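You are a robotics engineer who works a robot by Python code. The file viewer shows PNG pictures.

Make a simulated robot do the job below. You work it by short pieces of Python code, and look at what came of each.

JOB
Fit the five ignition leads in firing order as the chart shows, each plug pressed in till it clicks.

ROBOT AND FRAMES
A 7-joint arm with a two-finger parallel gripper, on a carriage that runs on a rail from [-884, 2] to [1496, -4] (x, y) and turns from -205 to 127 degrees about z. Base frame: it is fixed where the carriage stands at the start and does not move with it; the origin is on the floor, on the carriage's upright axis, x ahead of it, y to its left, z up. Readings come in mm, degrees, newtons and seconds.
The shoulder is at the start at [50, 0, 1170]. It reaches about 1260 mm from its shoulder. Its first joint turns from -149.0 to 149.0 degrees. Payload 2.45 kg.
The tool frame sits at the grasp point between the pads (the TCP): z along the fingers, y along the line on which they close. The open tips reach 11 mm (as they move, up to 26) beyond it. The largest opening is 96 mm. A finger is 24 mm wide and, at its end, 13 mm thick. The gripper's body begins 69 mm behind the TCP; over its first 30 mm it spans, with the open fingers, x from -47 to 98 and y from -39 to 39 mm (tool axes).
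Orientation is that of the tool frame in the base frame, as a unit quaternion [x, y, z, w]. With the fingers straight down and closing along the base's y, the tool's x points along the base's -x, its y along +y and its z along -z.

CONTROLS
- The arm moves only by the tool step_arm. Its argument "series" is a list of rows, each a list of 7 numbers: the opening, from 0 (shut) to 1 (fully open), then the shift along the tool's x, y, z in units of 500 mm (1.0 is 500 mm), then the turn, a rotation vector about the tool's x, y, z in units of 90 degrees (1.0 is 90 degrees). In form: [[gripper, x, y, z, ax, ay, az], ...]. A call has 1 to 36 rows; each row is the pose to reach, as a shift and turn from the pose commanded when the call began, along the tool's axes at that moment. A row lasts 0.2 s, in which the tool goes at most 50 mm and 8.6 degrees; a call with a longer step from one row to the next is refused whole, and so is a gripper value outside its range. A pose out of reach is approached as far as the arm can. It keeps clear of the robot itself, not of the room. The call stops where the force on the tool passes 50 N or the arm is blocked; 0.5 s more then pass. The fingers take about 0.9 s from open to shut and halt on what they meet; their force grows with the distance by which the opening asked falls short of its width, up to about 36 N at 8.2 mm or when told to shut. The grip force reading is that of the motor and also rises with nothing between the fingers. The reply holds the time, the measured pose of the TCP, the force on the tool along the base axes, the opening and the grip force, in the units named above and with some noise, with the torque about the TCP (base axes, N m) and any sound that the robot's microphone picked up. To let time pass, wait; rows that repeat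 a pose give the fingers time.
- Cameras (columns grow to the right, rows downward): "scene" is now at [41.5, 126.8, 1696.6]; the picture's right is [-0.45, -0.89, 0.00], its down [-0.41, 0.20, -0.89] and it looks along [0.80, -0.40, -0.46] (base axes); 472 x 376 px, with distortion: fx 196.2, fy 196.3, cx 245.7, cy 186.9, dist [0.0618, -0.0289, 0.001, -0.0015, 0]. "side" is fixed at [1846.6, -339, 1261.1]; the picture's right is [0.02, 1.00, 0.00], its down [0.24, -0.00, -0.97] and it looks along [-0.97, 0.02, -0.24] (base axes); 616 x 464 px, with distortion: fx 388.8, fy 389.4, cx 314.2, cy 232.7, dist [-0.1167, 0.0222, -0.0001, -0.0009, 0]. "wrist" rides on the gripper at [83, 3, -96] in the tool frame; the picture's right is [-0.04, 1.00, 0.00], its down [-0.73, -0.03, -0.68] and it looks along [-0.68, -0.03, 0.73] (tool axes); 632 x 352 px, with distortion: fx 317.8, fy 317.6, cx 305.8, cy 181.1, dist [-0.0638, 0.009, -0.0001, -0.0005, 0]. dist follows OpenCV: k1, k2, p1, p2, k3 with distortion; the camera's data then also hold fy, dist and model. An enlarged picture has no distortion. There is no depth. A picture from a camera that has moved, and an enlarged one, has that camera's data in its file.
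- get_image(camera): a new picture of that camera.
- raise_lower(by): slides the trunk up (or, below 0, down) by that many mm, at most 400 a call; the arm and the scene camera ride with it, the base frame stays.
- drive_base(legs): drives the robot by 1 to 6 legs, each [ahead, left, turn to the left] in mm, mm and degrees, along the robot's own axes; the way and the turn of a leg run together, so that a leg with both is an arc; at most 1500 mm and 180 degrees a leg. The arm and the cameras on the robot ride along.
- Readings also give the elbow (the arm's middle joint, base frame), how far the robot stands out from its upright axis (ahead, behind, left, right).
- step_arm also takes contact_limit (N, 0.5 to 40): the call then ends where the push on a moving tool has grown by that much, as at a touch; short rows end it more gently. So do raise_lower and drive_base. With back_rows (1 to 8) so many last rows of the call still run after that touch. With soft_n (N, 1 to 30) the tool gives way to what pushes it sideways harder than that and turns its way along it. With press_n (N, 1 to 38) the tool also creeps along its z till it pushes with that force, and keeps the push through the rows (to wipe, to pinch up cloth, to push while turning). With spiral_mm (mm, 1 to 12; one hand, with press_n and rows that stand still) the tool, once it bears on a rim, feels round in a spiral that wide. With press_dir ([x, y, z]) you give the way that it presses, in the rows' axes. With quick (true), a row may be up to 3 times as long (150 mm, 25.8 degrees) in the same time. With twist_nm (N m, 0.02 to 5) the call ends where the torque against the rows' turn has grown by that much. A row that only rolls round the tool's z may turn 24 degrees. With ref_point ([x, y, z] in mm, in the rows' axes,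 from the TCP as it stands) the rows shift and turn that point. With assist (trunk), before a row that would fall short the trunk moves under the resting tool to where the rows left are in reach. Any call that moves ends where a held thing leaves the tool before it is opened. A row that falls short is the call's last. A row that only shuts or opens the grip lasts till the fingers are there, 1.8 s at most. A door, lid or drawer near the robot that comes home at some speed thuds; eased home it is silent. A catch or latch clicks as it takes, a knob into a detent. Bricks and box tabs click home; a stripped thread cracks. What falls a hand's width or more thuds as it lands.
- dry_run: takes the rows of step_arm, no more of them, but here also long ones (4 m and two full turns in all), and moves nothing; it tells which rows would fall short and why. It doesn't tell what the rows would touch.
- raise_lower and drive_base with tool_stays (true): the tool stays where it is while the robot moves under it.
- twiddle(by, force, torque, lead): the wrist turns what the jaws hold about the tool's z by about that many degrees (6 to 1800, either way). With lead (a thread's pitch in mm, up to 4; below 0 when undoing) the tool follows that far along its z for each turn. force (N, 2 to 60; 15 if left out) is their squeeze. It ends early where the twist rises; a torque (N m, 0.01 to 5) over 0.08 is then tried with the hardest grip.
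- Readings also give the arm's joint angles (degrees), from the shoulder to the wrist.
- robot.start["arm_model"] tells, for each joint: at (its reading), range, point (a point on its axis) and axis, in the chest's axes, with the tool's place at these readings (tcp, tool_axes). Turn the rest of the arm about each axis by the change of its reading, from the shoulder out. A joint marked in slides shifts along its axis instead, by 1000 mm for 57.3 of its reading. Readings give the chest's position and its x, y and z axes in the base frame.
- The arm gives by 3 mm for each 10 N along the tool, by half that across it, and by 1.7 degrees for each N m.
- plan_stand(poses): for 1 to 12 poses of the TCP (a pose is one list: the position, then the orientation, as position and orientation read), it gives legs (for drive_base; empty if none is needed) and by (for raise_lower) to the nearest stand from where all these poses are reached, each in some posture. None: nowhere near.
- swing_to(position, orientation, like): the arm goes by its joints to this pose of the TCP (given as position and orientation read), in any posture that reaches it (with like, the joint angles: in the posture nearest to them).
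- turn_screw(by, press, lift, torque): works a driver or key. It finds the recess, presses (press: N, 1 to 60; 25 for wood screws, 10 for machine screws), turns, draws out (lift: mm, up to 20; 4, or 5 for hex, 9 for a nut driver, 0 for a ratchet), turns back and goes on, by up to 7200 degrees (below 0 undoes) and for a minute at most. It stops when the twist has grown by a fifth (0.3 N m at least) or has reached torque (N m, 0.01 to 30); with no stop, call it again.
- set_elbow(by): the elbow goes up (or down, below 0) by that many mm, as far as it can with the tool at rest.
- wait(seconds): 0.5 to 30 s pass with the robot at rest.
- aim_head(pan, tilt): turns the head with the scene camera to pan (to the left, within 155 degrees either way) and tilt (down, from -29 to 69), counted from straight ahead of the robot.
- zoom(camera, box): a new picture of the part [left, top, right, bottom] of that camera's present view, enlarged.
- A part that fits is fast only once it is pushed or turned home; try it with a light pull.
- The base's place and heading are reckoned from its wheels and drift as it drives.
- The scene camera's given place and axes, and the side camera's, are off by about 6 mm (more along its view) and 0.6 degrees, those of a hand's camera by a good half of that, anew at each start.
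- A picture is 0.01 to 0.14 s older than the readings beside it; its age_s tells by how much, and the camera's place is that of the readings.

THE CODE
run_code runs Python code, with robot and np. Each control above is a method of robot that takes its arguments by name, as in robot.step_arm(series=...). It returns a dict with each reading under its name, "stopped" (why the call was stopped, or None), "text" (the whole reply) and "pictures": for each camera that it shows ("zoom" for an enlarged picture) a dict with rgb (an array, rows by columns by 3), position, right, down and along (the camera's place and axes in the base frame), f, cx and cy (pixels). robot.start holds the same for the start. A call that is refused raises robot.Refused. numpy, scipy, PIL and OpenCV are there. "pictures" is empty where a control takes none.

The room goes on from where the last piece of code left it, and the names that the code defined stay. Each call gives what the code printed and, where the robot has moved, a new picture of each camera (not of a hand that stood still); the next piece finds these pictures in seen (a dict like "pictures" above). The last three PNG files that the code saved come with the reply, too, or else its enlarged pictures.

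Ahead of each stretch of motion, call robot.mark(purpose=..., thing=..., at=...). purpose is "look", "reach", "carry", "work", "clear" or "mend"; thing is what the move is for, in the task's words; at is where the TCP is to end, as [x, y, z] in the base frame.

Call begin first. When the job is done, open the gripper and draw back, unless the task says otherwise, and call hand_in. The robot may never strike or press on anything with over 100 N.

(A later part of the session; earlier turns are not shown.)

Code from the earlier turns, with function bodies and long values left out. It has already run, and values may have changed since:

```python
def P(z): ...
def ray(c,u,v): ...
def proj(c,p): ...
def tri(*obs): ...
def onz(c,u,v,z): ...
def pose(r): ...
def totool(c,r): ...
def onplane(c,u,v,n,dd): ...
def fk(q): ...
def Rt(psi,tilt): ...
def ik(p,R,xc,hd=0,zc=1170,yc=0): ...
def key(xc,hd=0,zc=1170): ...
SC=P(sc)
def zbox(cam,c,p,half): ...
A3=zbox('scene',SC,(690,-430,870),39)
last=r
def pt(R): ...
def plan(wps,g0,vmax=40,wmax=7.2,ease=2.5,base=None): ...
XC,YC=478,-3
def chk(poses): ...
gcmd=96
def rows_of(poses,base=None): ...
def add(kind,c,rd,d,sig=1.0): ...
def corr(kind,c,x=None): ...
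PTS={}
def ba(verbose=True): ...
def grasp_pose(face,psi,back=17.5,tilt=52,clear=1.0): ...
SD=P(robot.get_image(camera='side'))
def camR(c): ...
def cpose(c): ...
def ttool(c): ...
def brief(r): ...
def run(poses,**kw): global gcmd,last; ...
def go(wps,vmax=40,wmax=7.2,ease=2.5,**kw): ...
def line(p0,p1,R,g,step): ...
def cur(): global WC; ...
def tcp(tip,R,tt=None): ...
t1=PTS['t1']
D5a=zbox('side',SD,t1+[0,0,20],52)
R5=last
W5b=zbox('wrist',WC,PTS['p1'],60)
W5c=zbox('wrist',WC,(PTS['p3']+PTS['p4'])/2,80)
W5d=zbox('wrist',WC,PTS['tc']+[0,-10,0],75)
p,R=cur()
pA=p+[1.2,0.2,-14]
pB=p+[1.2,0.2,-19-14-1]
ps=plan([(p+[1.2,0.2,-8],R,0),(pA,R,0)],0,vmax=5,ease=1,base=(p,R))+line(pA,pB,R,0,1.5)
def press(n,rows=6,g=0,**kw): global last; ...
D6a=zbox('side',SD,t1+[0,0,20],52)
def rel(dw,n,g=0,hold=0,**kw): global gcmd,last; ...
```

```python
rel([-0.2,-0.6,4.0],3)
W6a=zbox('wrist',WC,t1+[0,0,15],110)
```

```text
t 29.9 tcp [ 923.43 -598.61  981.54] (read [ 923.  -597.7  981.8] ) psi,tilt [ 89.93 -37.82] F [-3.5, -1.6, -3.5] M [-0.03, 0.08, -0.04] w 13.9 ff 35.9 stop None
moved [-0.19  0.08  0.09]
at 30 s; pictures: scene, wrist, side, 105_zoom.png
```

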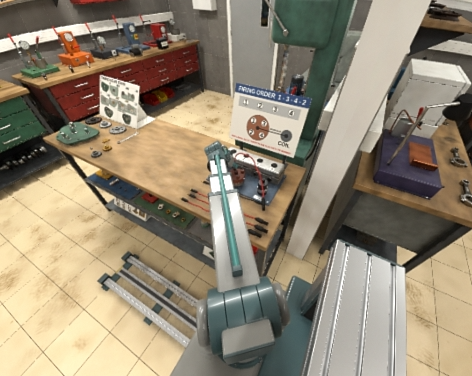

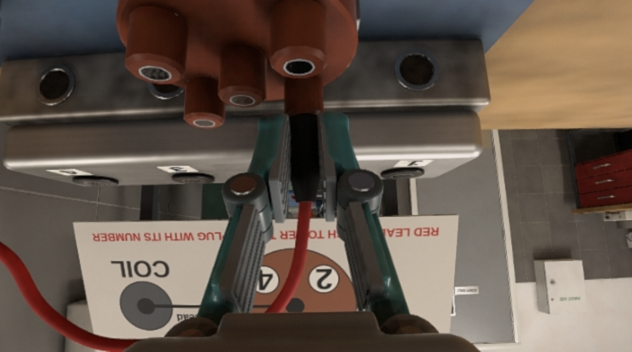

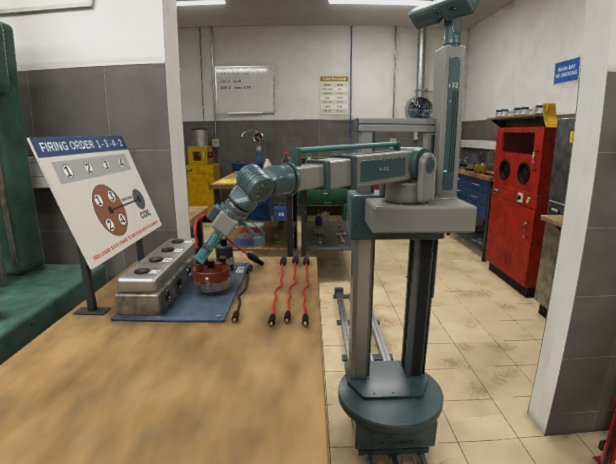

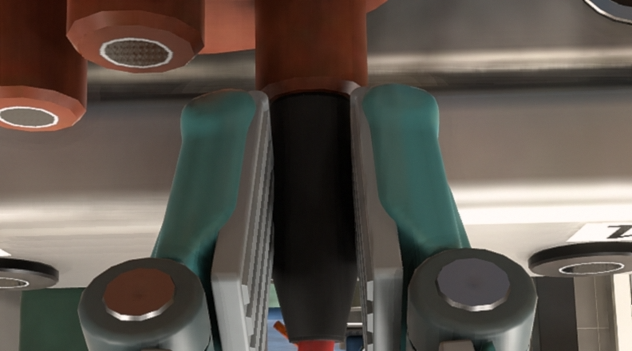

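```python
ba(False)
A7=zbox('scene',SC,(720,-480,885),39)
D7=zbox('side',SD,(720,-480,885),52)
A7b=zbox('scene',SC,(800,-560,980),70)
```

```text
wrist [ 0.64  0.85 -2.05  0.33 -0.02 -0.01] +- [0.49 0.72 0.64 0.15 0.14 0.1 ]
side [ 0.52 -0.67 -4.33 -0.47 -0.17  0.13] +- [2.89 2.03 3.5  0.11 0.18 0.15]
scene [-2.38  0.04 12.54 -0.05  0.31 -0.45] +- [4.47 4.05 3.67 0.22 0.23 0.15]
scene0 [ 2.3   3.02 11.2   0.16  0.15 -0.37] +- [5.15 5.32 6.04 0.22 0.22 0.25]
pad [ 11.45   8.68 -34.82] cost 29.077231572028616
at 30 s; pictures: 107_zoom.png, 108_zoom.png, 109_zoom.png
```

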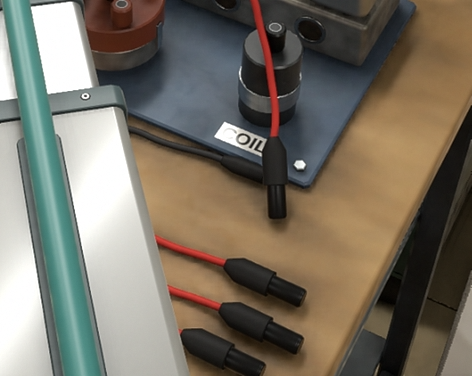

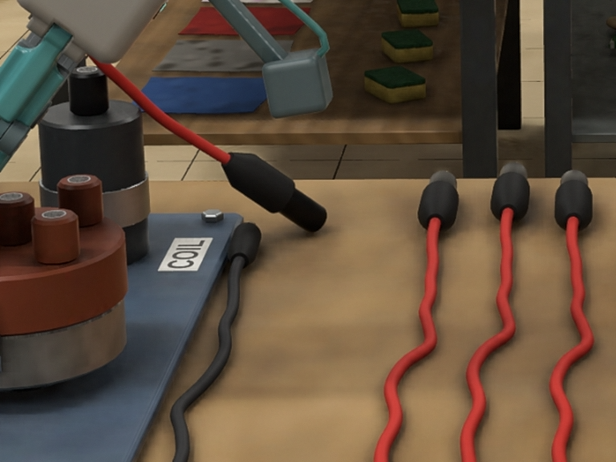

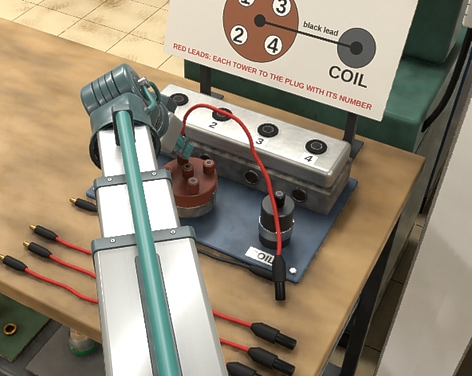

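```python
ca,cd=corr('scene',A7),corr('side',D7)
bt=tri((ca,277,214),(cd,320,221));bf=tri((ca,275,182),(cd,286,199));br=tri((ca,275,138),(cd,227,159))
print(bt,bf,br)
def hp(a): a=a/np.linalg.norm(a);return np.degrees(np.arctan2(a[1],a[0])),np.degrees(np.arcsin(-a[2]))
print(hp(bt[0]-br[0]),np.linalg.norm(bt[0]-br[0]),np.linalg.norm(bt[0]-bf[0]))
c3=corr('scene',A3)
for uv in [(317,197),(287,183),(262,172),(242,163),(292,174),(283,194),(305,183),(300,200)]: print(uv,onz(c3,*uv,870))
print({k:PTS[k] for k in PTS})
def curve_tri(c1,uv1,c2,uv2):
    "points of curve 1 matched to the polyline of curve 2 by the epipolar line"
    uv2=np.array(uv2,float);t=np.linspace(0,len(uv2)-1,200);U=np.c_[np.interp(t,range(len(uv2)),uv2[:,0]),np.interp(t,range(len(uv2)),uv2[:,1])]
    for u in uv1:
        rs=[tri((c1,*u),(c2,*w)) for w in U];e=np.array([r_[1][0] for r_ in rs])
        ids=[i for i in range(1,199) if e[i]<=e[i-1] and e[i]<=e[i+1] and e[i]<4]
        print(u,[rs[i][0] for i in ids])
curve_tri(corr('scene',A7b),[(187,113),(200,105),(225,111),(245,130),(262,160),(272,200),(277,240)],corr('side',seen['side']),[(201,245),(200,222),(203,215),(210,214),(218,220),(228,236),(238,246),(251,255)])
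```

```text
(array([ 681.45, -485.39,  867.65]), array([1.55, 1.55])) (array([ 692.61, -502.04,  884.26]), array([2.01, 2.01])) (array([ 705.72, -528.37,  909.36]), array([0.45, 0.45]))
(np.float64(119.44683961182167), np.float64(40.19774096245583)) 64.6229706824621 26.033989972268245
(317, 197) [ 627.98 -456.98  870.  ]
(287, 183) [ 654.58 -457.76  870.  ]
(262, 172) [ 676.86 -457.82  870.  ]
(242, 163) [ 695.01 -458.05  870.  ]
(292, 174) [ 654.71 -467.82  870.  ]
(283, 194) [ 652.94 -446.46  870.  ]
(305, 183) [ 641.88 -464.8   870.  ]
(300, 200) [ 638.68 -447.77  870.  ]
{'bolt1': array([ 685.52, -541.04,  873.22]), 'bolt2': array([1054.25, -542.01,  873.19]), 'coil': array([ 739.83, -591.37,  967.78]), 'kt': array([1080.01, -503.19,  868.49]), 'p1': array([1001.11, -731.61,  960.91]), 'p2': array([ 913.33, -731.46,  961.  ]), 'p3': array([ 825.53, -731.25,  961.01]), 'p4': array([ 737.73, -730.99,  960.99]), 'r1t': array([1098.19, -457.98,  868.78]), 'r2t': array([1098.3 , -421.09,  868.74]), 'r3t': array([1083.09, -387.84,  868.77]), 'r4t': array([1098.4 , -347.66,  868.71]), 't1': array([ 924.  , -616.3 ,  953.08]), 't2': array([ 923.96, -567.51,  953.06]), 't3': array([ 875.15, -616.24,  952.95]), 't4': array([ 875.27, -567.28,  953.1 ]), 'tc': array([ 899.79, -591.76,  953.12])}
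(187, 113) [array([ 908.37, -609.78, 1043.32]), array([ 891.47, -582.16, 1067.27])]
(200, 105) [array([ 884.21, -607.52, 1067.74])]
(225, 111) [array([ 848.4 , -618.27, 1061.45])]
(245, 130) [array([ 822.02, -635.  , 1025.97]), array([ 807.97, -605.6 , 1052.06])]
(262, 160) [array([ 794.63, -644.51,  970.37]), array([ 771.58, -591.59, 1021.05])]
(272, 200) [array([ 742.48, -571.98,  969.94])]
(277, 240) [array([ 716.  , -539.91,  926.49])]
at 30 s; pictures: none, as the robot has not moved
```

```python
p,R=cur();Tt=corr('side',D7)
for uv in [(266,117),(331,108),(322,55),(262,65)]:
    q=onplane(Tt,*uv,[1,0,0],p[0]+12);print('cam box',R.T@(q-p))
Tt=corr('side',D6a)
for uv in [(497,110),(562,22),(405,30),(301,226),(343,257)]:
    q=onplane(Tt,*uv,[1,0,0],p[0]+(36 if uv[1]<200 else 15));print('body',R.T@(q-p))
def air_grasp(face,a,th,d=13,back=3,zt=24.5,psi=None):
    ps_,pit=hp(a);R=Rt(ps_ if psi is None else psi,90-pit-th);t=np.radians(th)
    a=R@np.array([np.sin(t),0,np.cos(t)]);n=R@np.array([np.cos(t),0,-np.sin(t)])
    fc=np.array(face)-back*a+(23*np.cos(t)-d)*n
    return fc-R@np.array([11.5,0,zt]),R
a=bt[0]-br[0];a/=np.linalg.norm(a);face=br[0]+a*41
gp,gR=air_grasp(face,a,40);print(gp,pt(gR))
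arch=np.array([br[0],[716,-540,926],[742,-572,970],[771,-591,1021],[808,-605,1052],[848,-618,1061],[884,-610,1067],[915,-615,1040]])
print((arch-gp)@gR)
print((arch-p)@R)
```

```text
cam box [ 88.29  11.74 -90.39]
cam box [ 107.57   11.69 -110.05]
cam box [  91.18   11.57 -126.35]
cam box [  73.9    11.62 -107.72]
body [ 26.4   35.67 -77.26]
body [  26.3    35.42 -124.27]
body [-22.8   35.52 -82.43]
body [-11.06  15.09  23.51]
body [10.98 15.15 24.32]
[ 697.61 -514.    910.55] (np.float64(119.44683961182167), np.float64(9.802259037544161))
[[ -16.46   -0.     -1.64]
 [ -28.59    3.24  -20.62]
 [ -61.15   10.14  -70.9 ]
 [ -82.82   26.06 -126.4 ]
 [-107.48   51.39 -162.12]
 [-136.48   79.84 -176.26]
 [-146.04  115.12 -184.  ]
 [-169.94  139.66 -160.73]]
[[ 100.25 -217.4    15.07]
 [  80.84 -207.19    9.  ]
 [  28.52 -181.39   -6.27]
 [ -17.83 -152.65  -35.06]
 [ -47.98 -115.8   -51.16]
 [ -63.86  -75.84  -50.5 ]
 [ -61.3   -39.88  -60.33]
 [ -48.77   -8.73  -36.09]]
at 30 s; pictures: none, as the robot has not moved
```

```python
robot.mark(purpose='clear',thing='distributor plug of lead 1',at=[923,-565,1020])
rel([0,0,-1.2],1,g=26)
p,R=cur()
pre=gp-50*gR[:,2]
robot.mark(purpose='reach',thing='spark-plug boot of lead 1',at=[float(v) for v in gp])
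wps=[(p-38*R[:,2]+[0,6,0],R,30),((850,-500,1030),Rt(100,-20),40),((735,-490,1000),Rt(114,3),42),(pre,gR,42)]
go(wps,vmax=32,wmax=6.5)
W8=zbox('wrist',WC,face,110);R8=last
D8=zbox('side',SD,face,52)
A8=zbox('scene',SC,face,39)
```

```text
t 30.9 tcp [ 924.89 -598.18  982.02] (read [ 924.8 -598.2  982.3] ) psi,tilt [ 90.06 -37.43] F [-0.1, -0.7, 0.4] M [0.0, -0.06, 0.02] w 25.3 ff 0.1 stop None
moved [1.46 0.44 0.48]
n 14 min [ 47.72  88.95 528.16 -26.69 -99.96 -10.4 ] max [ 71.19  97.33 607.34  -0.04 -61.53  47.89]
t 34.2 tcp [ 699.49 -520.78  959.37] (read [ 699.8 -520.8  960. ] ) psi,tilt [119.27   9.46] F [1.3, -0.1, 0.5] M [0.02, 0.02, -0.05] w 42.0 ff 0.1 stop None
at 34 s; pictures: scene, wrist, side, 120_zoom.png, 121_zoom.png, 122_zoom.png
```

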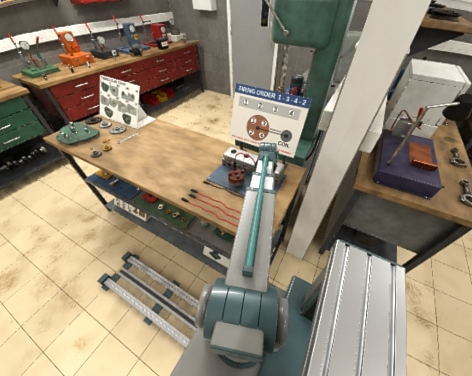

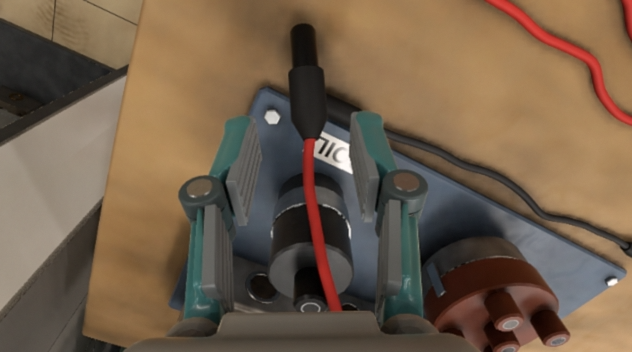

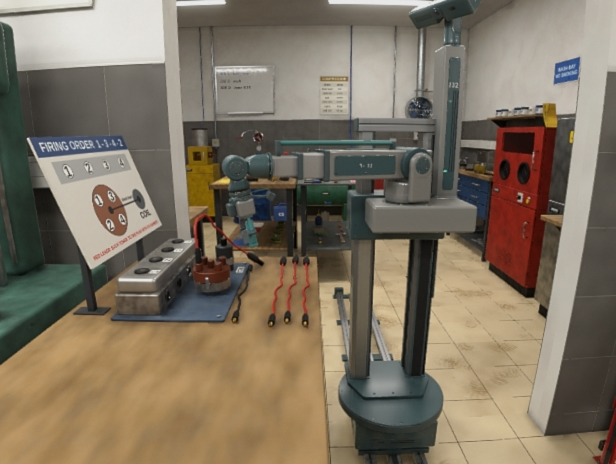

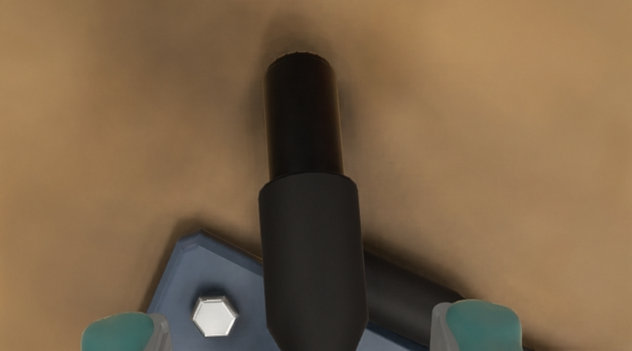

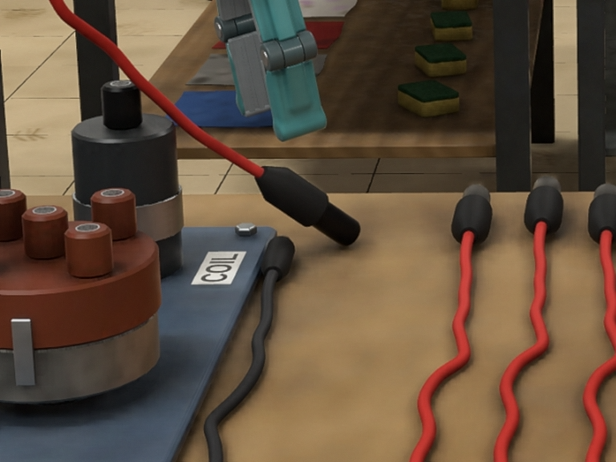

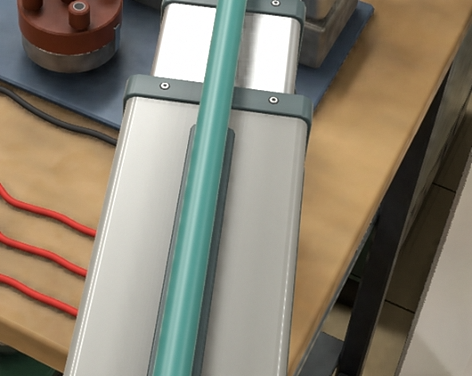

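```python
W8b=zbox('wrist',WC,PTS['coil'],60)
W8c=zbox('wrist',WC,PTS['t2'],90)
W8d=zbox('wrist',WC,br[0],110)
def plane_of(c,a,b):
    o,d1=ray(c,*a);_,d2=ray(c,*b);n=np.cross(d1,d2);n/=np.linalg.norm(n);return n,n@o
def axis_from(c1,l1,c2,l2):
    "axis points seen at l1 in c1, depth from the centre line l2 in c2"
    n,d=plane_of(c2,*l2);return [onplane(c1,*uv,n,d) for uv in l1]
cw,cs=corr('wrist',W8),corr('side',D8)
T_,F_,S_=axis_from(cw,[(301,70),(308.5,190),(317,322)],cs,[(349,232),(263,173)])
print(T_,F_,S_,hp(T_-S_),np.linalg.norm(T_-F_),np.linalg.norm(F_-S_))
print(np.linalg.norm(onplane(cw,260,191,cw['along'],cw['along']@F_)-onplane(cw,357,187,cw['along'],cw['along']@F_)),np.linalg.norm(onplane(cw,265,75,cw['along'],cw['along']@T_)-onplane(cw,336,72,cw['along'],cw['along']@T_)))
print(proj(cw,PTS['bolt1']),proj(corr('wrist',W8b),PTS['coil']),[proj(corr('wrist',W8c),PTS[k]) for k in('t2','t4','tc')],proj(corr('wrist',WC),PTS['bolt2']))
```

```text
[ 679.09 -484.8   866.15] [ 689.95 -502.14  883.86] [ 701.44 -520.39  902.53] (np.float64(122.12206013165581), np.float64(40.88041464310665)) 27.065426383183127 28.52486745204166
20.1526320260941 15.05960234165147
[218.29 319.36] [309.3  167.39] [array([365.63, 304.18]), array([202.54, 242.25]), array([196.81, 328.73])] [613.16 282.82]
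at 34 s; pictures: 124_zoom.png, 125_zoom.png, 126_zoom.png
```

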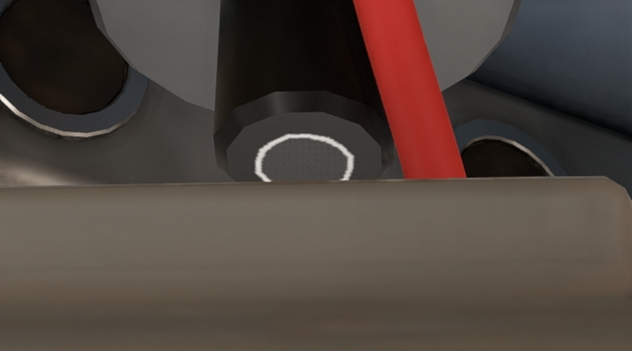

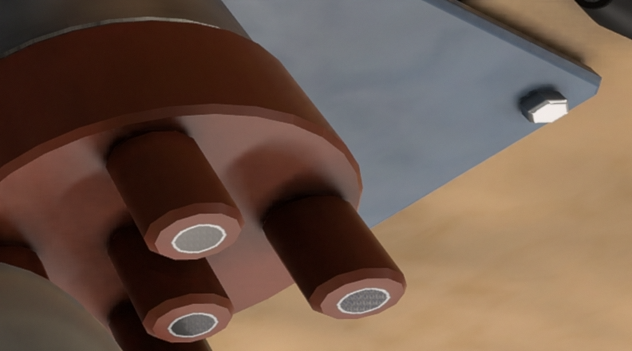

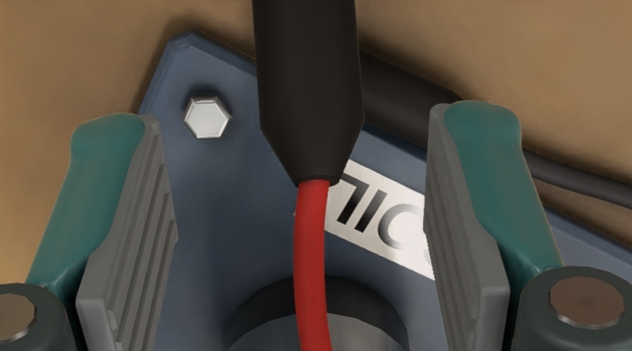

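```python
add('wrist',W8,R8,dict(bolt1=(214,317)),1.5)
add('wrist',W8b,R8,dict(coil=(304,165)),2.5)
add('wrist',W8c,R8,dict(t4=(199,239),tc=(194,325),t2=(363,301),bolt2=(549,111)),1.5)
a=(T_-S_)/np.linalg.norm(T_-S_)
gp,gR=air_grasp(F_,a,39,d=13,back=3.5);print(gp,pt(gR))
go([(gp-20*gR[:,2],gR,38),(gp,gR,34)],vmax=16,ease=1.5)
rel([0,0,0],1,g=0,hold=1)
W9=zbox('wrist',WC,F_,110)
D9b=zbox('side',SD,face,52)
```

```text
[ 697.97 -514.91  911.94] (np.float64(122.12206013165581), np.float64(10.119585356893355))
n 5 min [ 71.06  85.56 578.5   -2.25 -99.25 -12.89] max [ 71.26  89.84 581.13  -2.04 -95.42 -10.99]
t 36.1 tcp [ 698.84 -516.15  911.56] (read [ 698.6 -516.6  911.7] ) psi,tilt [122.38  10.26] F [0.7, 0.9, -0.2] M [0.01, -0.01, -0.01] w 34.0 ff 0.0 stop None
t 37.1 tcp [ 698.84 -516.15  911.56] (read [ 698.6 -516.6  911.7] ) psi,tilt [122.39  10.26] F [-0.1, -0.2, 0.3] M [0.02, 0.02, -0.02] w 19.8 ff 36.0 stop None
    mean force: [0.12, 0.15, 0.27]
moved [ 0. -0.  0.]
at 37 s; pictures: scene, wrist, side, 135_zoom.png, 136_zoom.png
```

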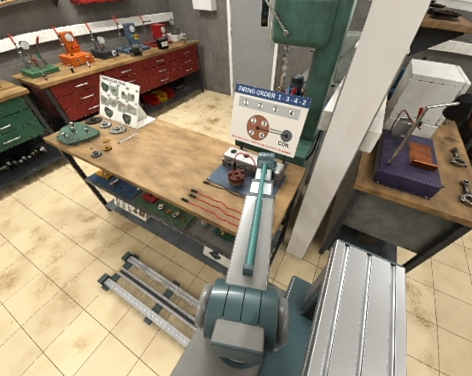

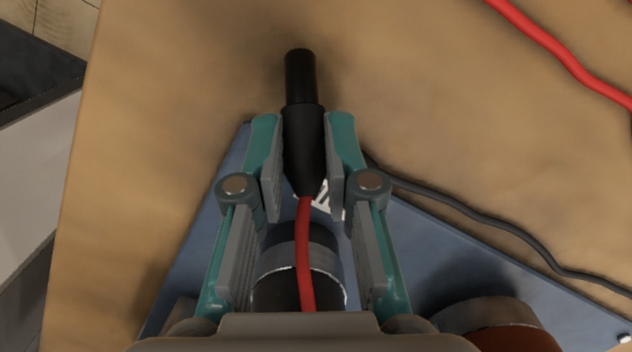

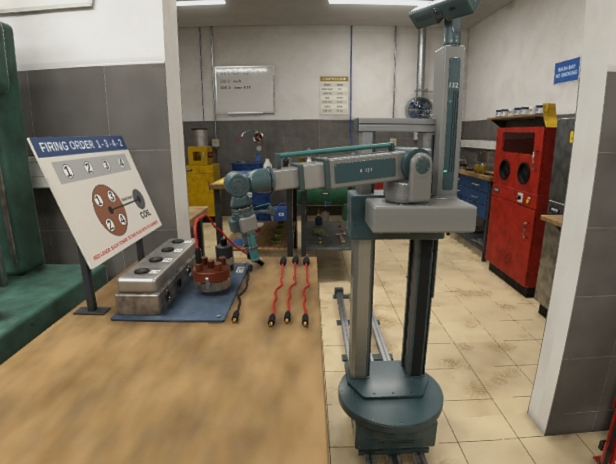

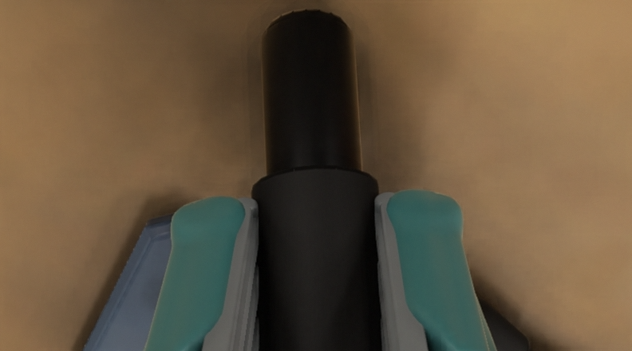

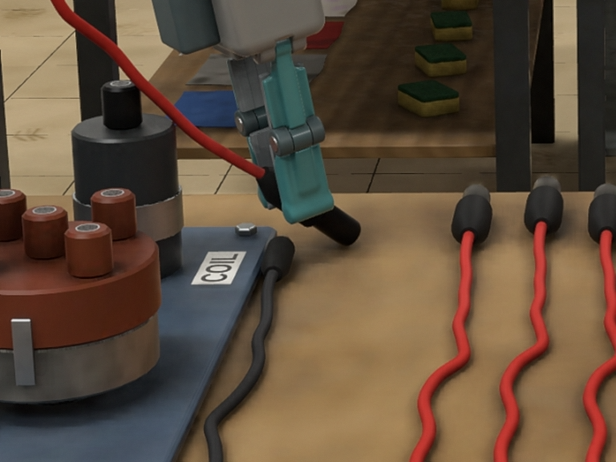

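```python
ba(False);print({k:PTS[k] for k in('p1','p2','t1','coil')})
p,R=cur();tip_t=R.T@(T_-p);ax_t=R.T@a;print(tip_t,ax_t);tip_t[1]=0.3
th=np.degrees(np.arctan2(ax_t[0],ax_t[2]));print(th)
p1=PTS['p1']
def W(tip,psi,tilt,g=0): R=Rt(psi,tilt);return (tcp(tip,R),R,g)
wps=[W((684,-492,905),123,4),W((705,-540,985),135,-22),W((770,-650,1010),160,-th),W((870,-728,1005),180,-th),W(p1+[-25,-2,28],187,-th),W(p1+[0,0,14],188,-th)]
robot.mark(purpose='carry',thing='spark-plug boot of lead 1 to plug 1',at=[float(v) for v in tcp(p1-[0,0,26],Rt(188,-th))])
ps=plan(wps,0,28,6,base=(p,R));chk(ps);print(robot.dry_run(series=rows_of(ps,(p,R)))['text'])
run(ps)
W10=zbox('wrist',WC,p1+[0,0,18],110);R10=last
D10=zbox('side',SD,p1+[0,0,30],52)
D10b=zbox('side',SD,(950,-670,1060),110)
```

```text
wrist [ 0.47  0.93 -2.22  0.29  0.01 -0.01] +- [0.43 0.64 0.55 0.13 0.09 0.09]
side [ 1.32 -0.32 -4.91 -0.45 -0.21  0.15] +- [2.28 1.82 2.73 0.1  0.13 0.13]
scene [-1.88 -0.01 10.81 -0.06  0.31 -0.48] +- [4.25 3.98 2.74 0.21 0.22 0.13]
scene0 [ 2.59  2.88  8.77  0.15  0.12 -0.42] +- [4.96 5.24 4.52 0.21 0.21 0.23]
pad [ 11.45   8.47 -35.06] cost 29.691842020229192
{'p1': array([1001.  , -731.85,  961.02]), 'p2': array([ 913.07, -731.77,  961.1 ]), 't1': array([ 923.72, -616.48,  953.09]), 'coil': array([ 739.33, -591.68,  967.96])}
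[28.37  0.04 51.29] [0.63 0.   0.78]
38.856853600894695
n 24 min [ 66.74  86.09 506.6   -2.1  -95.43 -76.33] max [ 80.51  98.45 819.22  37.64 -74.47 -13.18]
every row is in reach
t 42.5 tcp [ 992.41 -734.57 1032.42] (read [ 992.4 -734.9 1032.6] ) psi,tilt [-172.34  -39.  ] F [0.0, 0.4, -0.6] M [-0.01, 0.05, 0.0] w 19.8 ff 35.7 stop None
at 43 s; pictures: scene, wrist, side, 143_zoom.png, 144_zoom.png, 145_zoom.png
```

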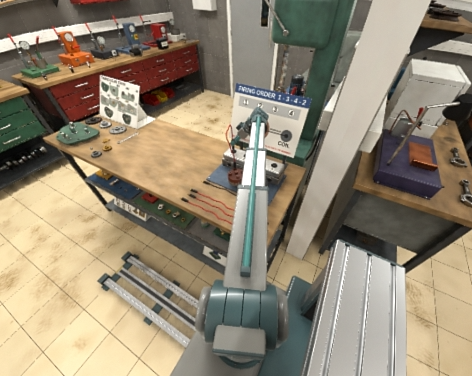

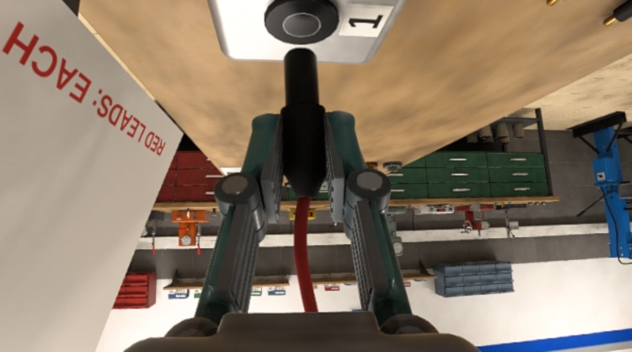

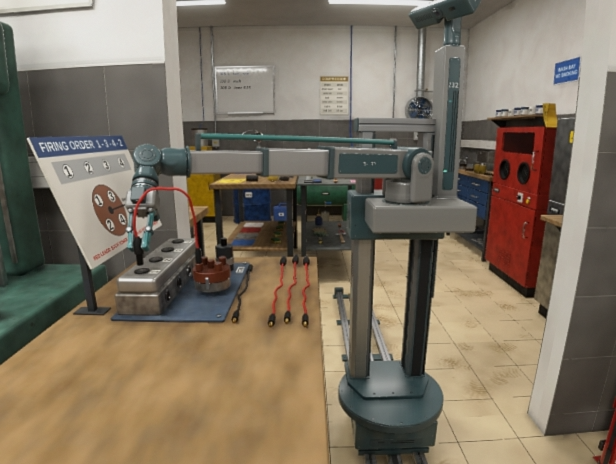

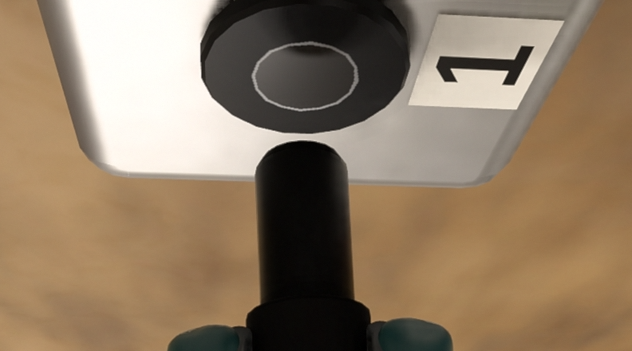

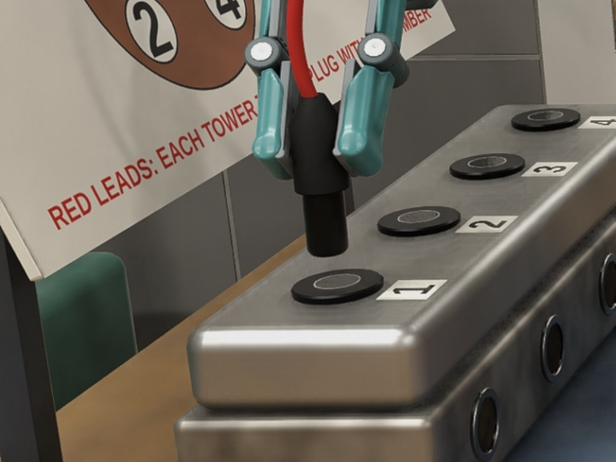

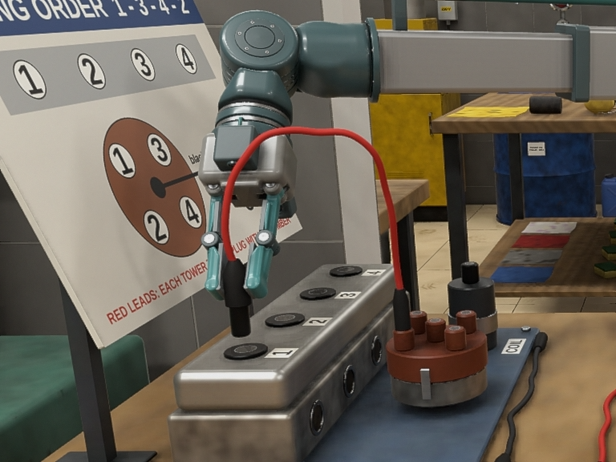

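```python
cw,cs=corr('wrist',W10),corr('side',D10)
hole=tri((cw,305,76),(cs,338,281));tip=tri((cw,301,168),(cs,327,250));fc=tri((cw,307,316),(cs,322,187));rear=tri((corr('wrist',WC),304,196),(cs,311,96))
p,R=cur()
print(hole,tip,fc,rear,'\noff',tip[0]-hole[0],PTS['p1'],'pred tip',p+R@tip_t, R.T@(tip[0]-p),tip_t)
print('pred px',proj(cw,p+R@tip_t),proj(cs,p+R@tip_t),proj(cw,PTS['p1']),proj(cs,PTS['p1']))
def wid(c,u1,u2,X): return np.linalg.norm(onplane(c,*u1,c['along'],c['along']@X)-onplane(c,*u2,c['along'],c['along']@X))
print('ring',wid(cw,(252,76),(358,76),hole[0]),'nose',wid(cw,(255,180),(347,178),tip[0]))
```

```text
(array([1000.08, -732.42,  960.93]), array([0.47, 0.47])) (array([1003.7 , -733.42,  975.86]), array([0.15, 0.15])) (array([1002.3 , -733.07, 1002.96]), array([0.25, 0.25])) (array([1002.43, -733.12, 1042.27]), array([0.49, 0.49])) 
off [ 3.62 -1.   14.94] [1001.   -731.85  961.02] pred tip [1002.51 -732.95  974.7 ] [26.77 -0.32 51.09] [28.37  0.3  51.29]
pred px [304.99 157.57] [329.28 251.63] [310.33  78.91] [337.2  281.33]
ring 18.058677326799067 nose 15.807297509973711
at 43 s; pictures: none, as the robot has not moved
```

```python
add('wrist',W10,R10,dict(p1=(305,76)),1.5)
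add('side',D10,None,dict(p1=(338,281),p2=(419,216),p3=(487,162),p4=(546,116)),1.2)
def feed(off,gap,depth,limit=12):
    p,R=cur();o=np.array([-off[0],-off[1],0])
    pA=p+o+[0,0,-gap+3];pB=p+o+[0,0,-gap-4];pC=p+o+[0,0,-gap-depth]
    ps=plan([(p+o+[0,0,-(gap-3)*0.55],R,0),(pA,R,0)],0,vmax=5,ease=1,base=(p,R))+line(pA,pB,R,0,1.8)+line(pB,pC,R,0,3)
    global last
    last=robot.step_arm(series=rows_of(ps,(p,R)),contact_limit=limit);brief(last);print('moved',cur()[0]-p,'depth',p[2]-cur()[0][2]-gap)
robot.mark(purpose='work',thing='press spark-plug boot of lead 1 onto plug 1',at=[float(v) for v in p+[-3,1,-41]])
feed((3.1,-1.0),14.7,27)
W11=zbox('wrist',WC,p1+[0,0,18],110)
D11=zbox('side',SD,p1+[0,0,30],52)
```

```text
t 46.4 tcp [ 989.9  -733.57  999.5 ] (read [ 989.  -732.9  999.9] ) psi,tilt [-172.35  -39.15] F [0.5, -0.6, -1.6] M [0.0, -0.05, -0.02] w 19.8 ff 35.3 stop stopped in row 16: the force on the tool changed by as much as was asked; the commanded pose now lies on the row's line, as far along as the tool got
    stopped in row 16: the force on the tool changed by as much as was asked; the commanded pose now lies on the row's line, as far along as the tool got
moved [ -2.51   1.   -32.92] depth 18.21547949570429
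at 46 s; pictures: scene, wrist, side, 153_zoom.png, 154_zoom.png
```

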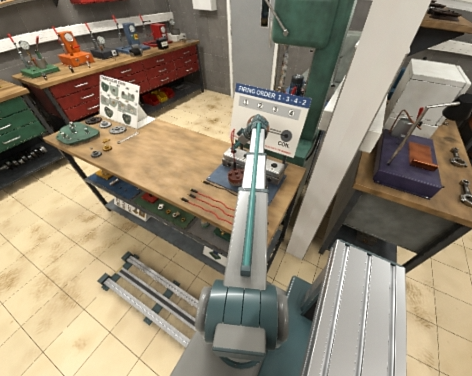

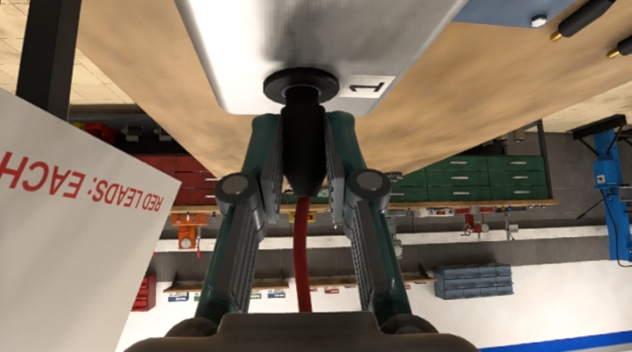

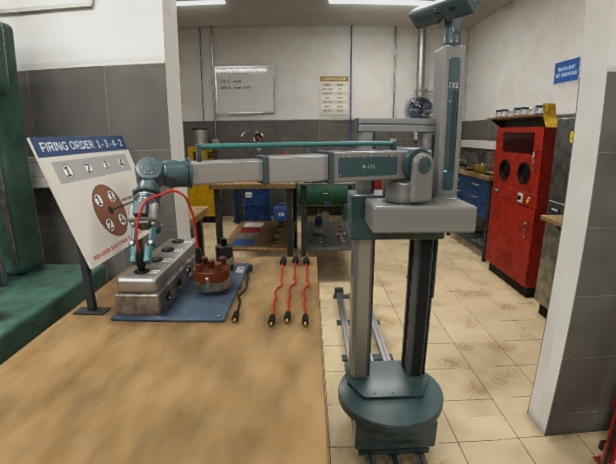

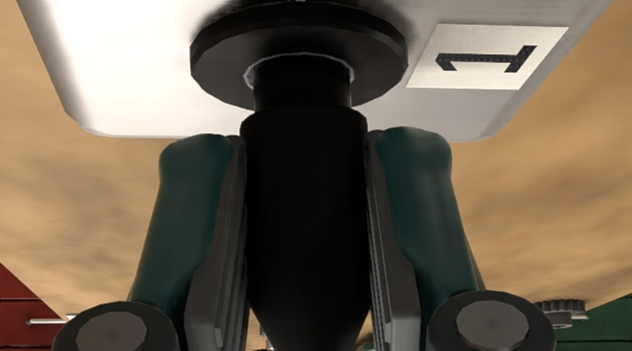

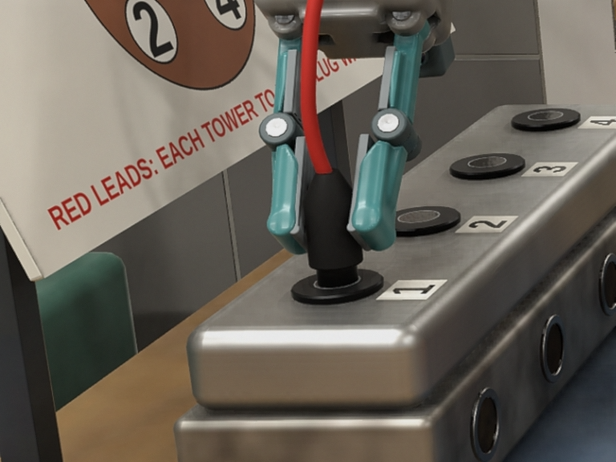

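```python
press(24,rows=8)
W11=zbox('wrist',WC,p1+[0,0,18],110)
D11=zbox('side',SD,p1+[0,0,30],52)
```

```text
t 48.2 tcp [ 989.64 -733.13  990.4 ] (read [ 989.4 -732.3  990.5] ) psi,tilt [-172.32  -39.87] F [1.4, -4.1, 22.2] M [-0.02, -0.29, -0.04] w 19.8 ff 36.0 stop None
    mean force: [2.29, -3.78, 12.39]
    heard: snap
moved [-0.26  0.44 -9.1 ]
at 48 s; pictures: scene, wrist, side, 160_zoom.png, 161_zoom.png
```

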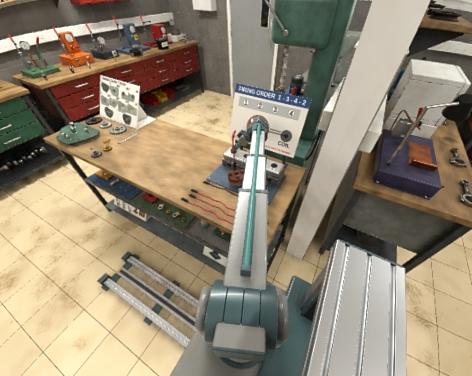

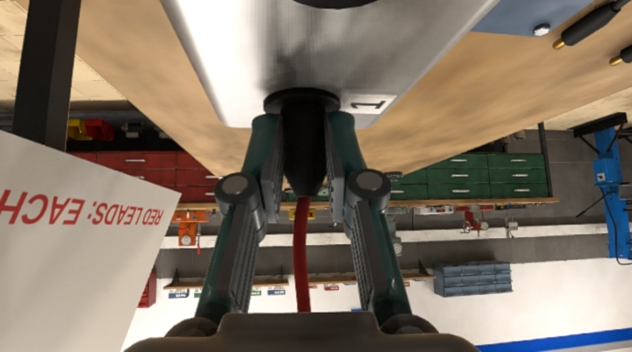

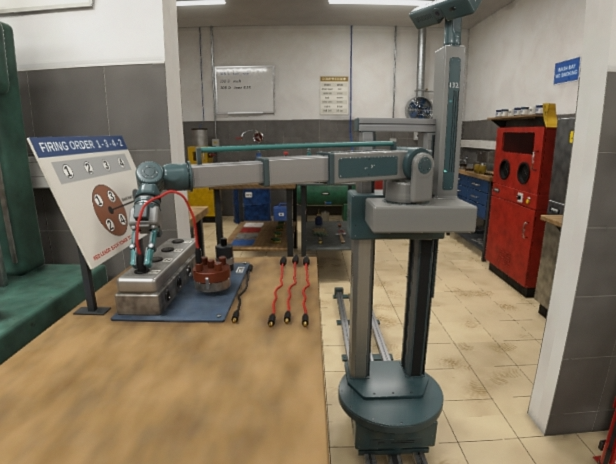

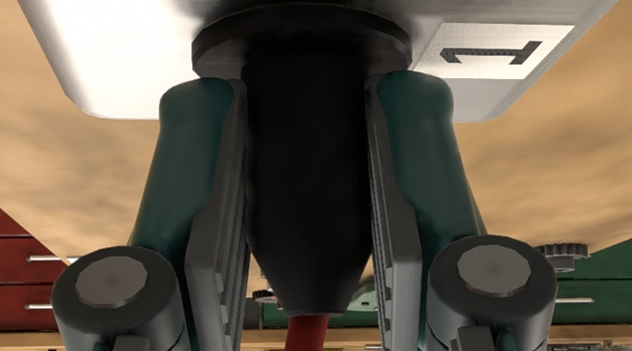

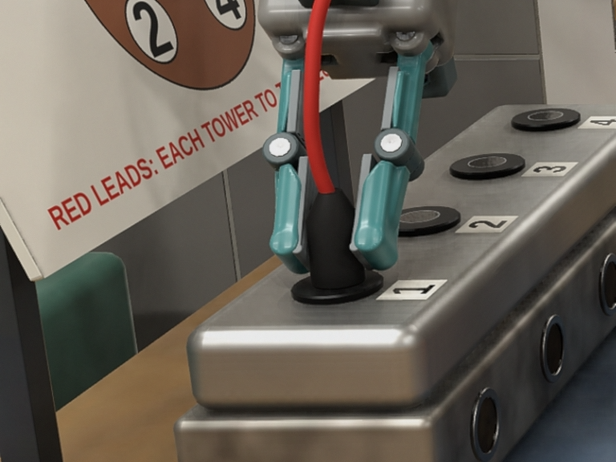

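```python
def tug(extra=4.0):
    f=last['force'][2];rel([0,0,0.39*(f+extra)],5)
robot.mark(purpose='work',thing='light pull on the boot on plug 1',at=[990,-733,991])
tug()
A12=zbox('scene',SC,(950,-650,1050),55)
D12=zbox('side',SD,(950,-670,1050),90)
```

```text
t 49.4 tcp [ 990.08 -733.09  990.47] (read [ 989.8 -732.4  990.7] ) psi,tilt [-172.1  -39.4] F [2.1, -1.6, 2.6] M [-0.04, -0.2, -0.02] w 19.8 ff 35.8 stop None
moved [0.44 0.04 0.07]
at 49 s; pictures: scene, wrist, side, 167_zoom.png, 168_zoom.png
```

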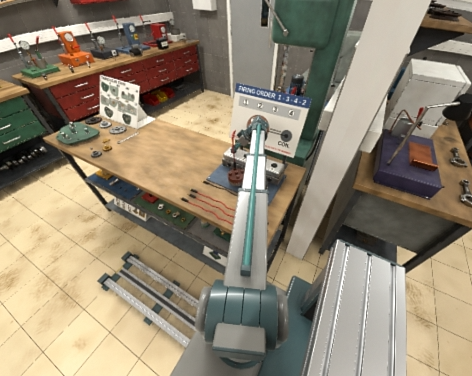

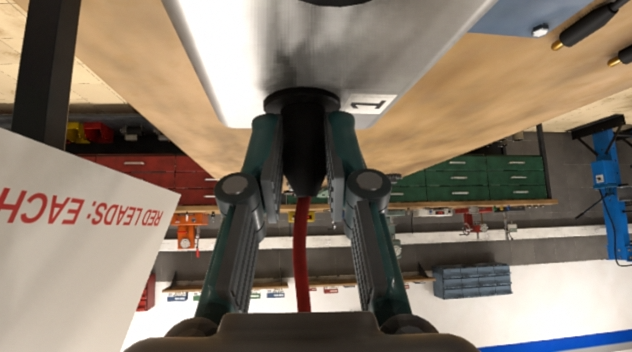

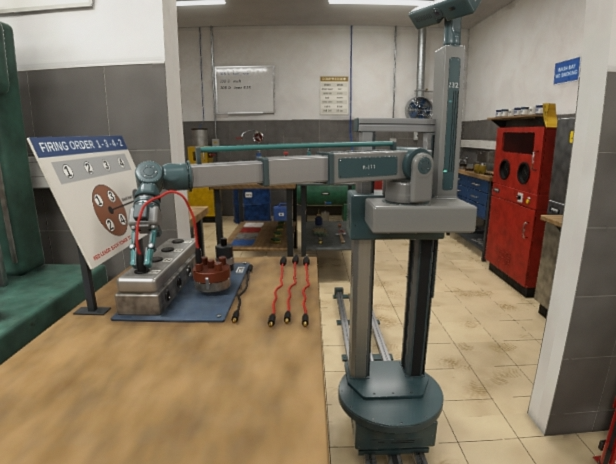

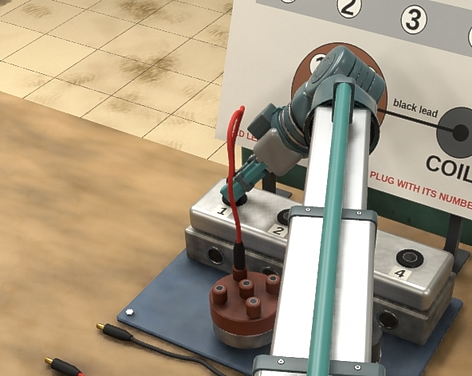

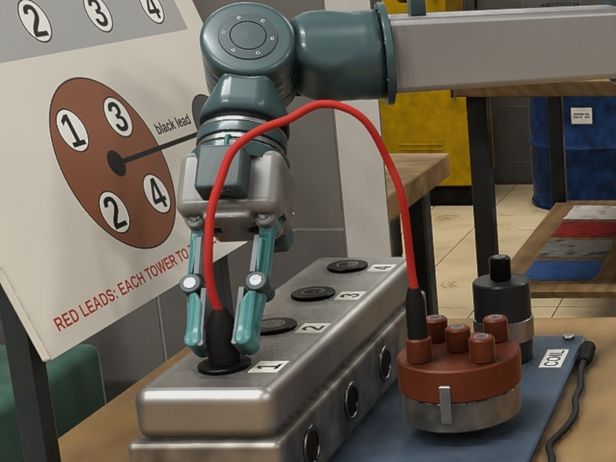

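```python
rel([0,0,3.5],2)
curve_tri(corr('scene',A12),[(238,240),(233,205),(231,170),(232,135),(236,115),(242,107)],corr('side',D12),[(413,290),(407,230),(398,180),(380,135),(355,112),(325,104),(295,114),(260,130),(235,148),(218,185),(209,240),(210,280),(217,310)])
```

```text
t 50.1 tcp [ 989.6  -733.59  990.29] (read [ 988.5 -733.   990.3] ) psi,tilt [-172.08  -38.92] F [1.3, -2.4, -6.0] M [-0.01, -0.09, -0.01] w 19.8 ff 35.8 stop None
moved [-0.48 -0.5  -0.17]
(238, 240) [array([ 924.73, -617.1 ,  994.01])]
(233, 205) [array([ 929.82, -617.  , 1045.43])]
(231, 170) [array([ 933.88, -622.48, 1090.83]), array([1003.66, -731.49, 1004.31])]
(232, 135) [array([ 941.12, -639.24, 1126.38]), array([ 999.3 , -730.59, 1059.43])]
(236, 115) [array([ 950.82, -665.15, 1136.52]), array([ 986.81, -722.37, 1096.53])]
(242, 107) [array([ 966.02, -703.42, 1122.47])]
at 50 s; pictures: scene, wrist, side
```

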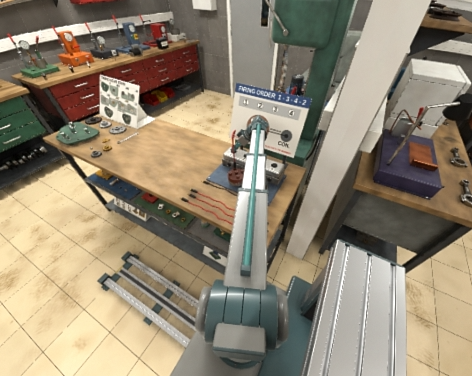

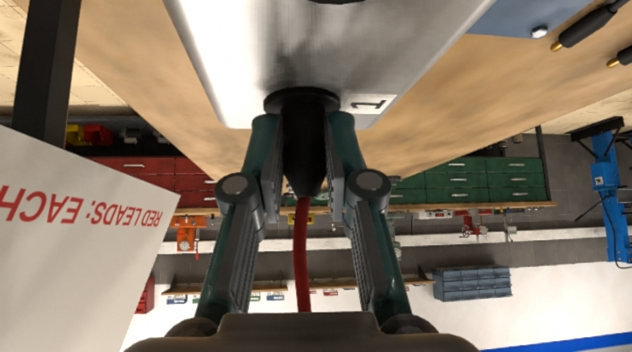

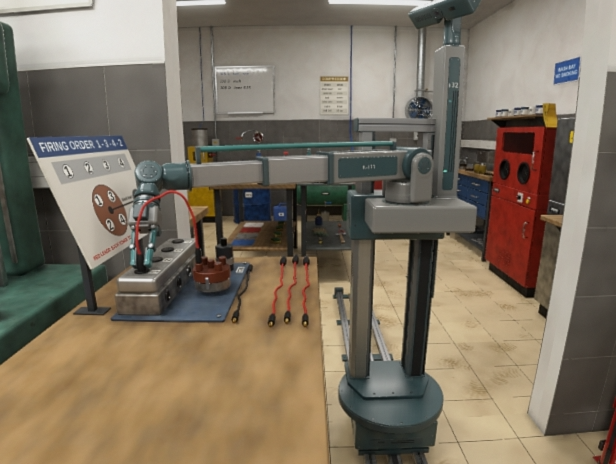

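```python
CHBL=tri((corr('wrist',WC),178,193),(corr('side',D10),38,277));print('chart corner',CHBL)
ARCH1=np.array([[924,-616,953],[924.7,-617,994],[930,-617,1045],[934,-622,1091],[941,-639,1126],[951,-665,1137],[966,-703,1122],[987,-722,1096],[999,-731,1059],[1001,-732,1004],[1001,-732,961]])
def dens(A,step=5):
    A=np.array(A,float);s=np.r_[0,np.cumsum(np.linalg.norm(np.diff(A,axis=0),axis=1))];t=np.arange(0,s[-1],step)
    return np.c_[[np.interp(t,s,A[:,k]) for k in range(3)]].T
def cyl(x,y,r,z0,z1):
    return np.array([[x+rr*np.cos(t),y+rr*np.sin(t),z] for t in np.arange(0,6.28,0.4) for z in np.linspace(z0,z1,max(2,int((z1-z0)/8))) for rr in((r,r/2,0) if z==z1 else (r,))])
OBST={'arch1':(dens(ARCH1),3.5),'coil':(np.r_[cyl(739.3,-591.7,25,870,948),cyl(739.3,-591.7,9,948,968)],0),'cap':(cyl(899.7,-591.8,47,870,933),0),
 'towers':(np.concatenate([cyl(*PTS[k][:2],9.5,933,953) for k in('t1','t2','t3','t4','tc')]),0),
 'head':(np.array([[x,y,958] for x in np.arange(685,1056,8) for y in np.arange(-770,-692,8)],float),0),
 'chart':(np.array([[x,-806-(z-990)*0.385,z] for x in np.arange(655,1080,10) for z in np.arange(990,1275,10)],float),0),
 'table':(np.array([[x,y,860.] for x in np.arange(590,1200,12) for y in np.arange(-560,-310,12)],float),0)}
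def boxd(Q,lo,hi):
    c=(np.array(lo)+hi)/2;h=(np.array(hi)-lo)/2;d=np.abs(Q-c)-h
    return np.linalg.norm(np.maximum(d,0),axis=1)+np.minimum(d.max(1),0)
def segd(Q,a,b,r):
    a=np.array(a,float);b=np.array(b,float);t=np.clip((Q-a)@(b-a)/((b-a)@(b-a)),0,1);return np.linalg.norm(Q-a-t[:,None]*(b-a),axis=1)-r
def parts(p,R,w,X):
    Q=(X-p)@R;Qa=Q.copy();Qa[:,1]=np.abs(Q[:,1]);h=w/2
    wr=p-216.6*R[:,2];sh=np.array([XC+50,YC,1170.]);u=(wr-sh)/np.linalg.norm(wr-sh);k=np.cross(u,R[:,2]);k/=np.linalg.norm(k)
    return {'pad':boxd(Qa,[-12,h,-22],[12,h+13,24.5]),'knuckle':boxd(Qa,[-14,h+5,-33],[14,h+23,-14]),'link':np.minimum(segd(Qa,[7,h+13,-26],[7,27,-72],8),segd(Qa,[-7,h+13,-26],[-7,27,-72],8)),
     'body':boxd(Q,[-27,-39,-128],[27,39,-70]),'box':boxd(Q,[-47,-18,-122],[-25,18,-83]),'cam':segd(Q,[90,-4,-108],[90,6,-108],20),'bracket':np.minimum(segd(Q,[30,0,-135],[85,0,-112],8),segd(Q,[35,0,-150],[95,0,-130],5)),
     'flange':segd(Q,[0,0,-150],[0,0,-185],38),'wrist':segd(X,wr-k*20,wr+k*20,48),'arm':segd(X,sh,wr,42)}
def clear(poses,wmin=14,skip=(),thr=15):
    out={}
    for i,(p,R,g) in enumerate(poses):
        for on,(X,r_) in OBST.items():
            if on in skip: continue
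            for pn,d in parts(p,R,max(g,wmin),X).items():
                m=d.min()-r_
                if m<thr and ((on,pn) not in out or m<out[(on,pn)][0]): out[(on,pn)]=(round(float(m),1),i)
    print('close:',out)
p,R=cur()
gp=np.array([1098.3-42.0,-421.1,886.0]);gR=Rt(0,52)
wps=[(p-55*R[:,2],R,32),((880,-690,1065),Rt(165,-28),32),((868,-560,1060),Rt(105,-5),28),((990,-440,985),Rt(25,36),26),(gp+[-3,0,35],Rt(1,51),26),(gp+[0,0,12],gR,26)]
ps=plan(wps,32,36,7,base=(p,R));chk(ps);clear(ps)
```

```text
chart corner (array([1077.52, -809.2 ,  990.21]), array([0.75, 0.75]))
n 35 min [  49.88   75.86  563.37   -1.46 -104.05  -78.21] max [ 70.57  99.46 817.3   51.77 -49.7  107.61]
close: {('arch1', 'pad'): (11.5, 1), ('head', 'pad'): (11.5, 0), ('table', 'pad'): (13.6, 34)}
at 50 s; pictures: none, as the robot has not moved
```

```python
robot.mark(purpose='clear',thing='spark-plug boot of lead 1',at=[955,-738,1033])
rel([0,0,-2.2],1,g=32)
p,R=cur();wps[0]=(p-55*R[:,2],R,32)
robot.mark(purpose='reach',thing='distributor plug of red lead 3',at=[float(v) for v in gp])
go(wps,vmax=36,wmax=7)
W13=zbox('wrist',WC,(1075,-421,868),110)
c=corr('wrist',W13);print(proj(c,PTS['r2t']))
D13=zbox('side',SD,(950,-670,1050),90)
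```

```text
t 51.0 tcp [ 989.77 -732.44  991.59] (read [ 988.6 -733.1  992.4] ) psi,tilt [-172.08  -38.8 ] F [-0.5, -0.4, 0.8] M [0.0, -0.02, 0.0] w 32.4 ff 0.1 stop None
moved [0.17 1.15 1.29]
n 35 min [  49.88   75.86  563.37   -1.46 -104.04  -78.06] max [ 70.54  99.46 816.43  51.77 -49.7  107.61]
t 58.5 tcp [1056.52 -420.3   896.01] (read [1055.5 -420.7  895.9] ) psi,tilt [ 0.06 51.91] F [0.0, 0.1, 0.6] M [0.01, -0.01, 0.0] w 26.8 ff 0.1 stop None
[309.31  54.34]
at 58 s; pictures: scene, wrist, side, 185_zoom.png, 186_zoom.png
```

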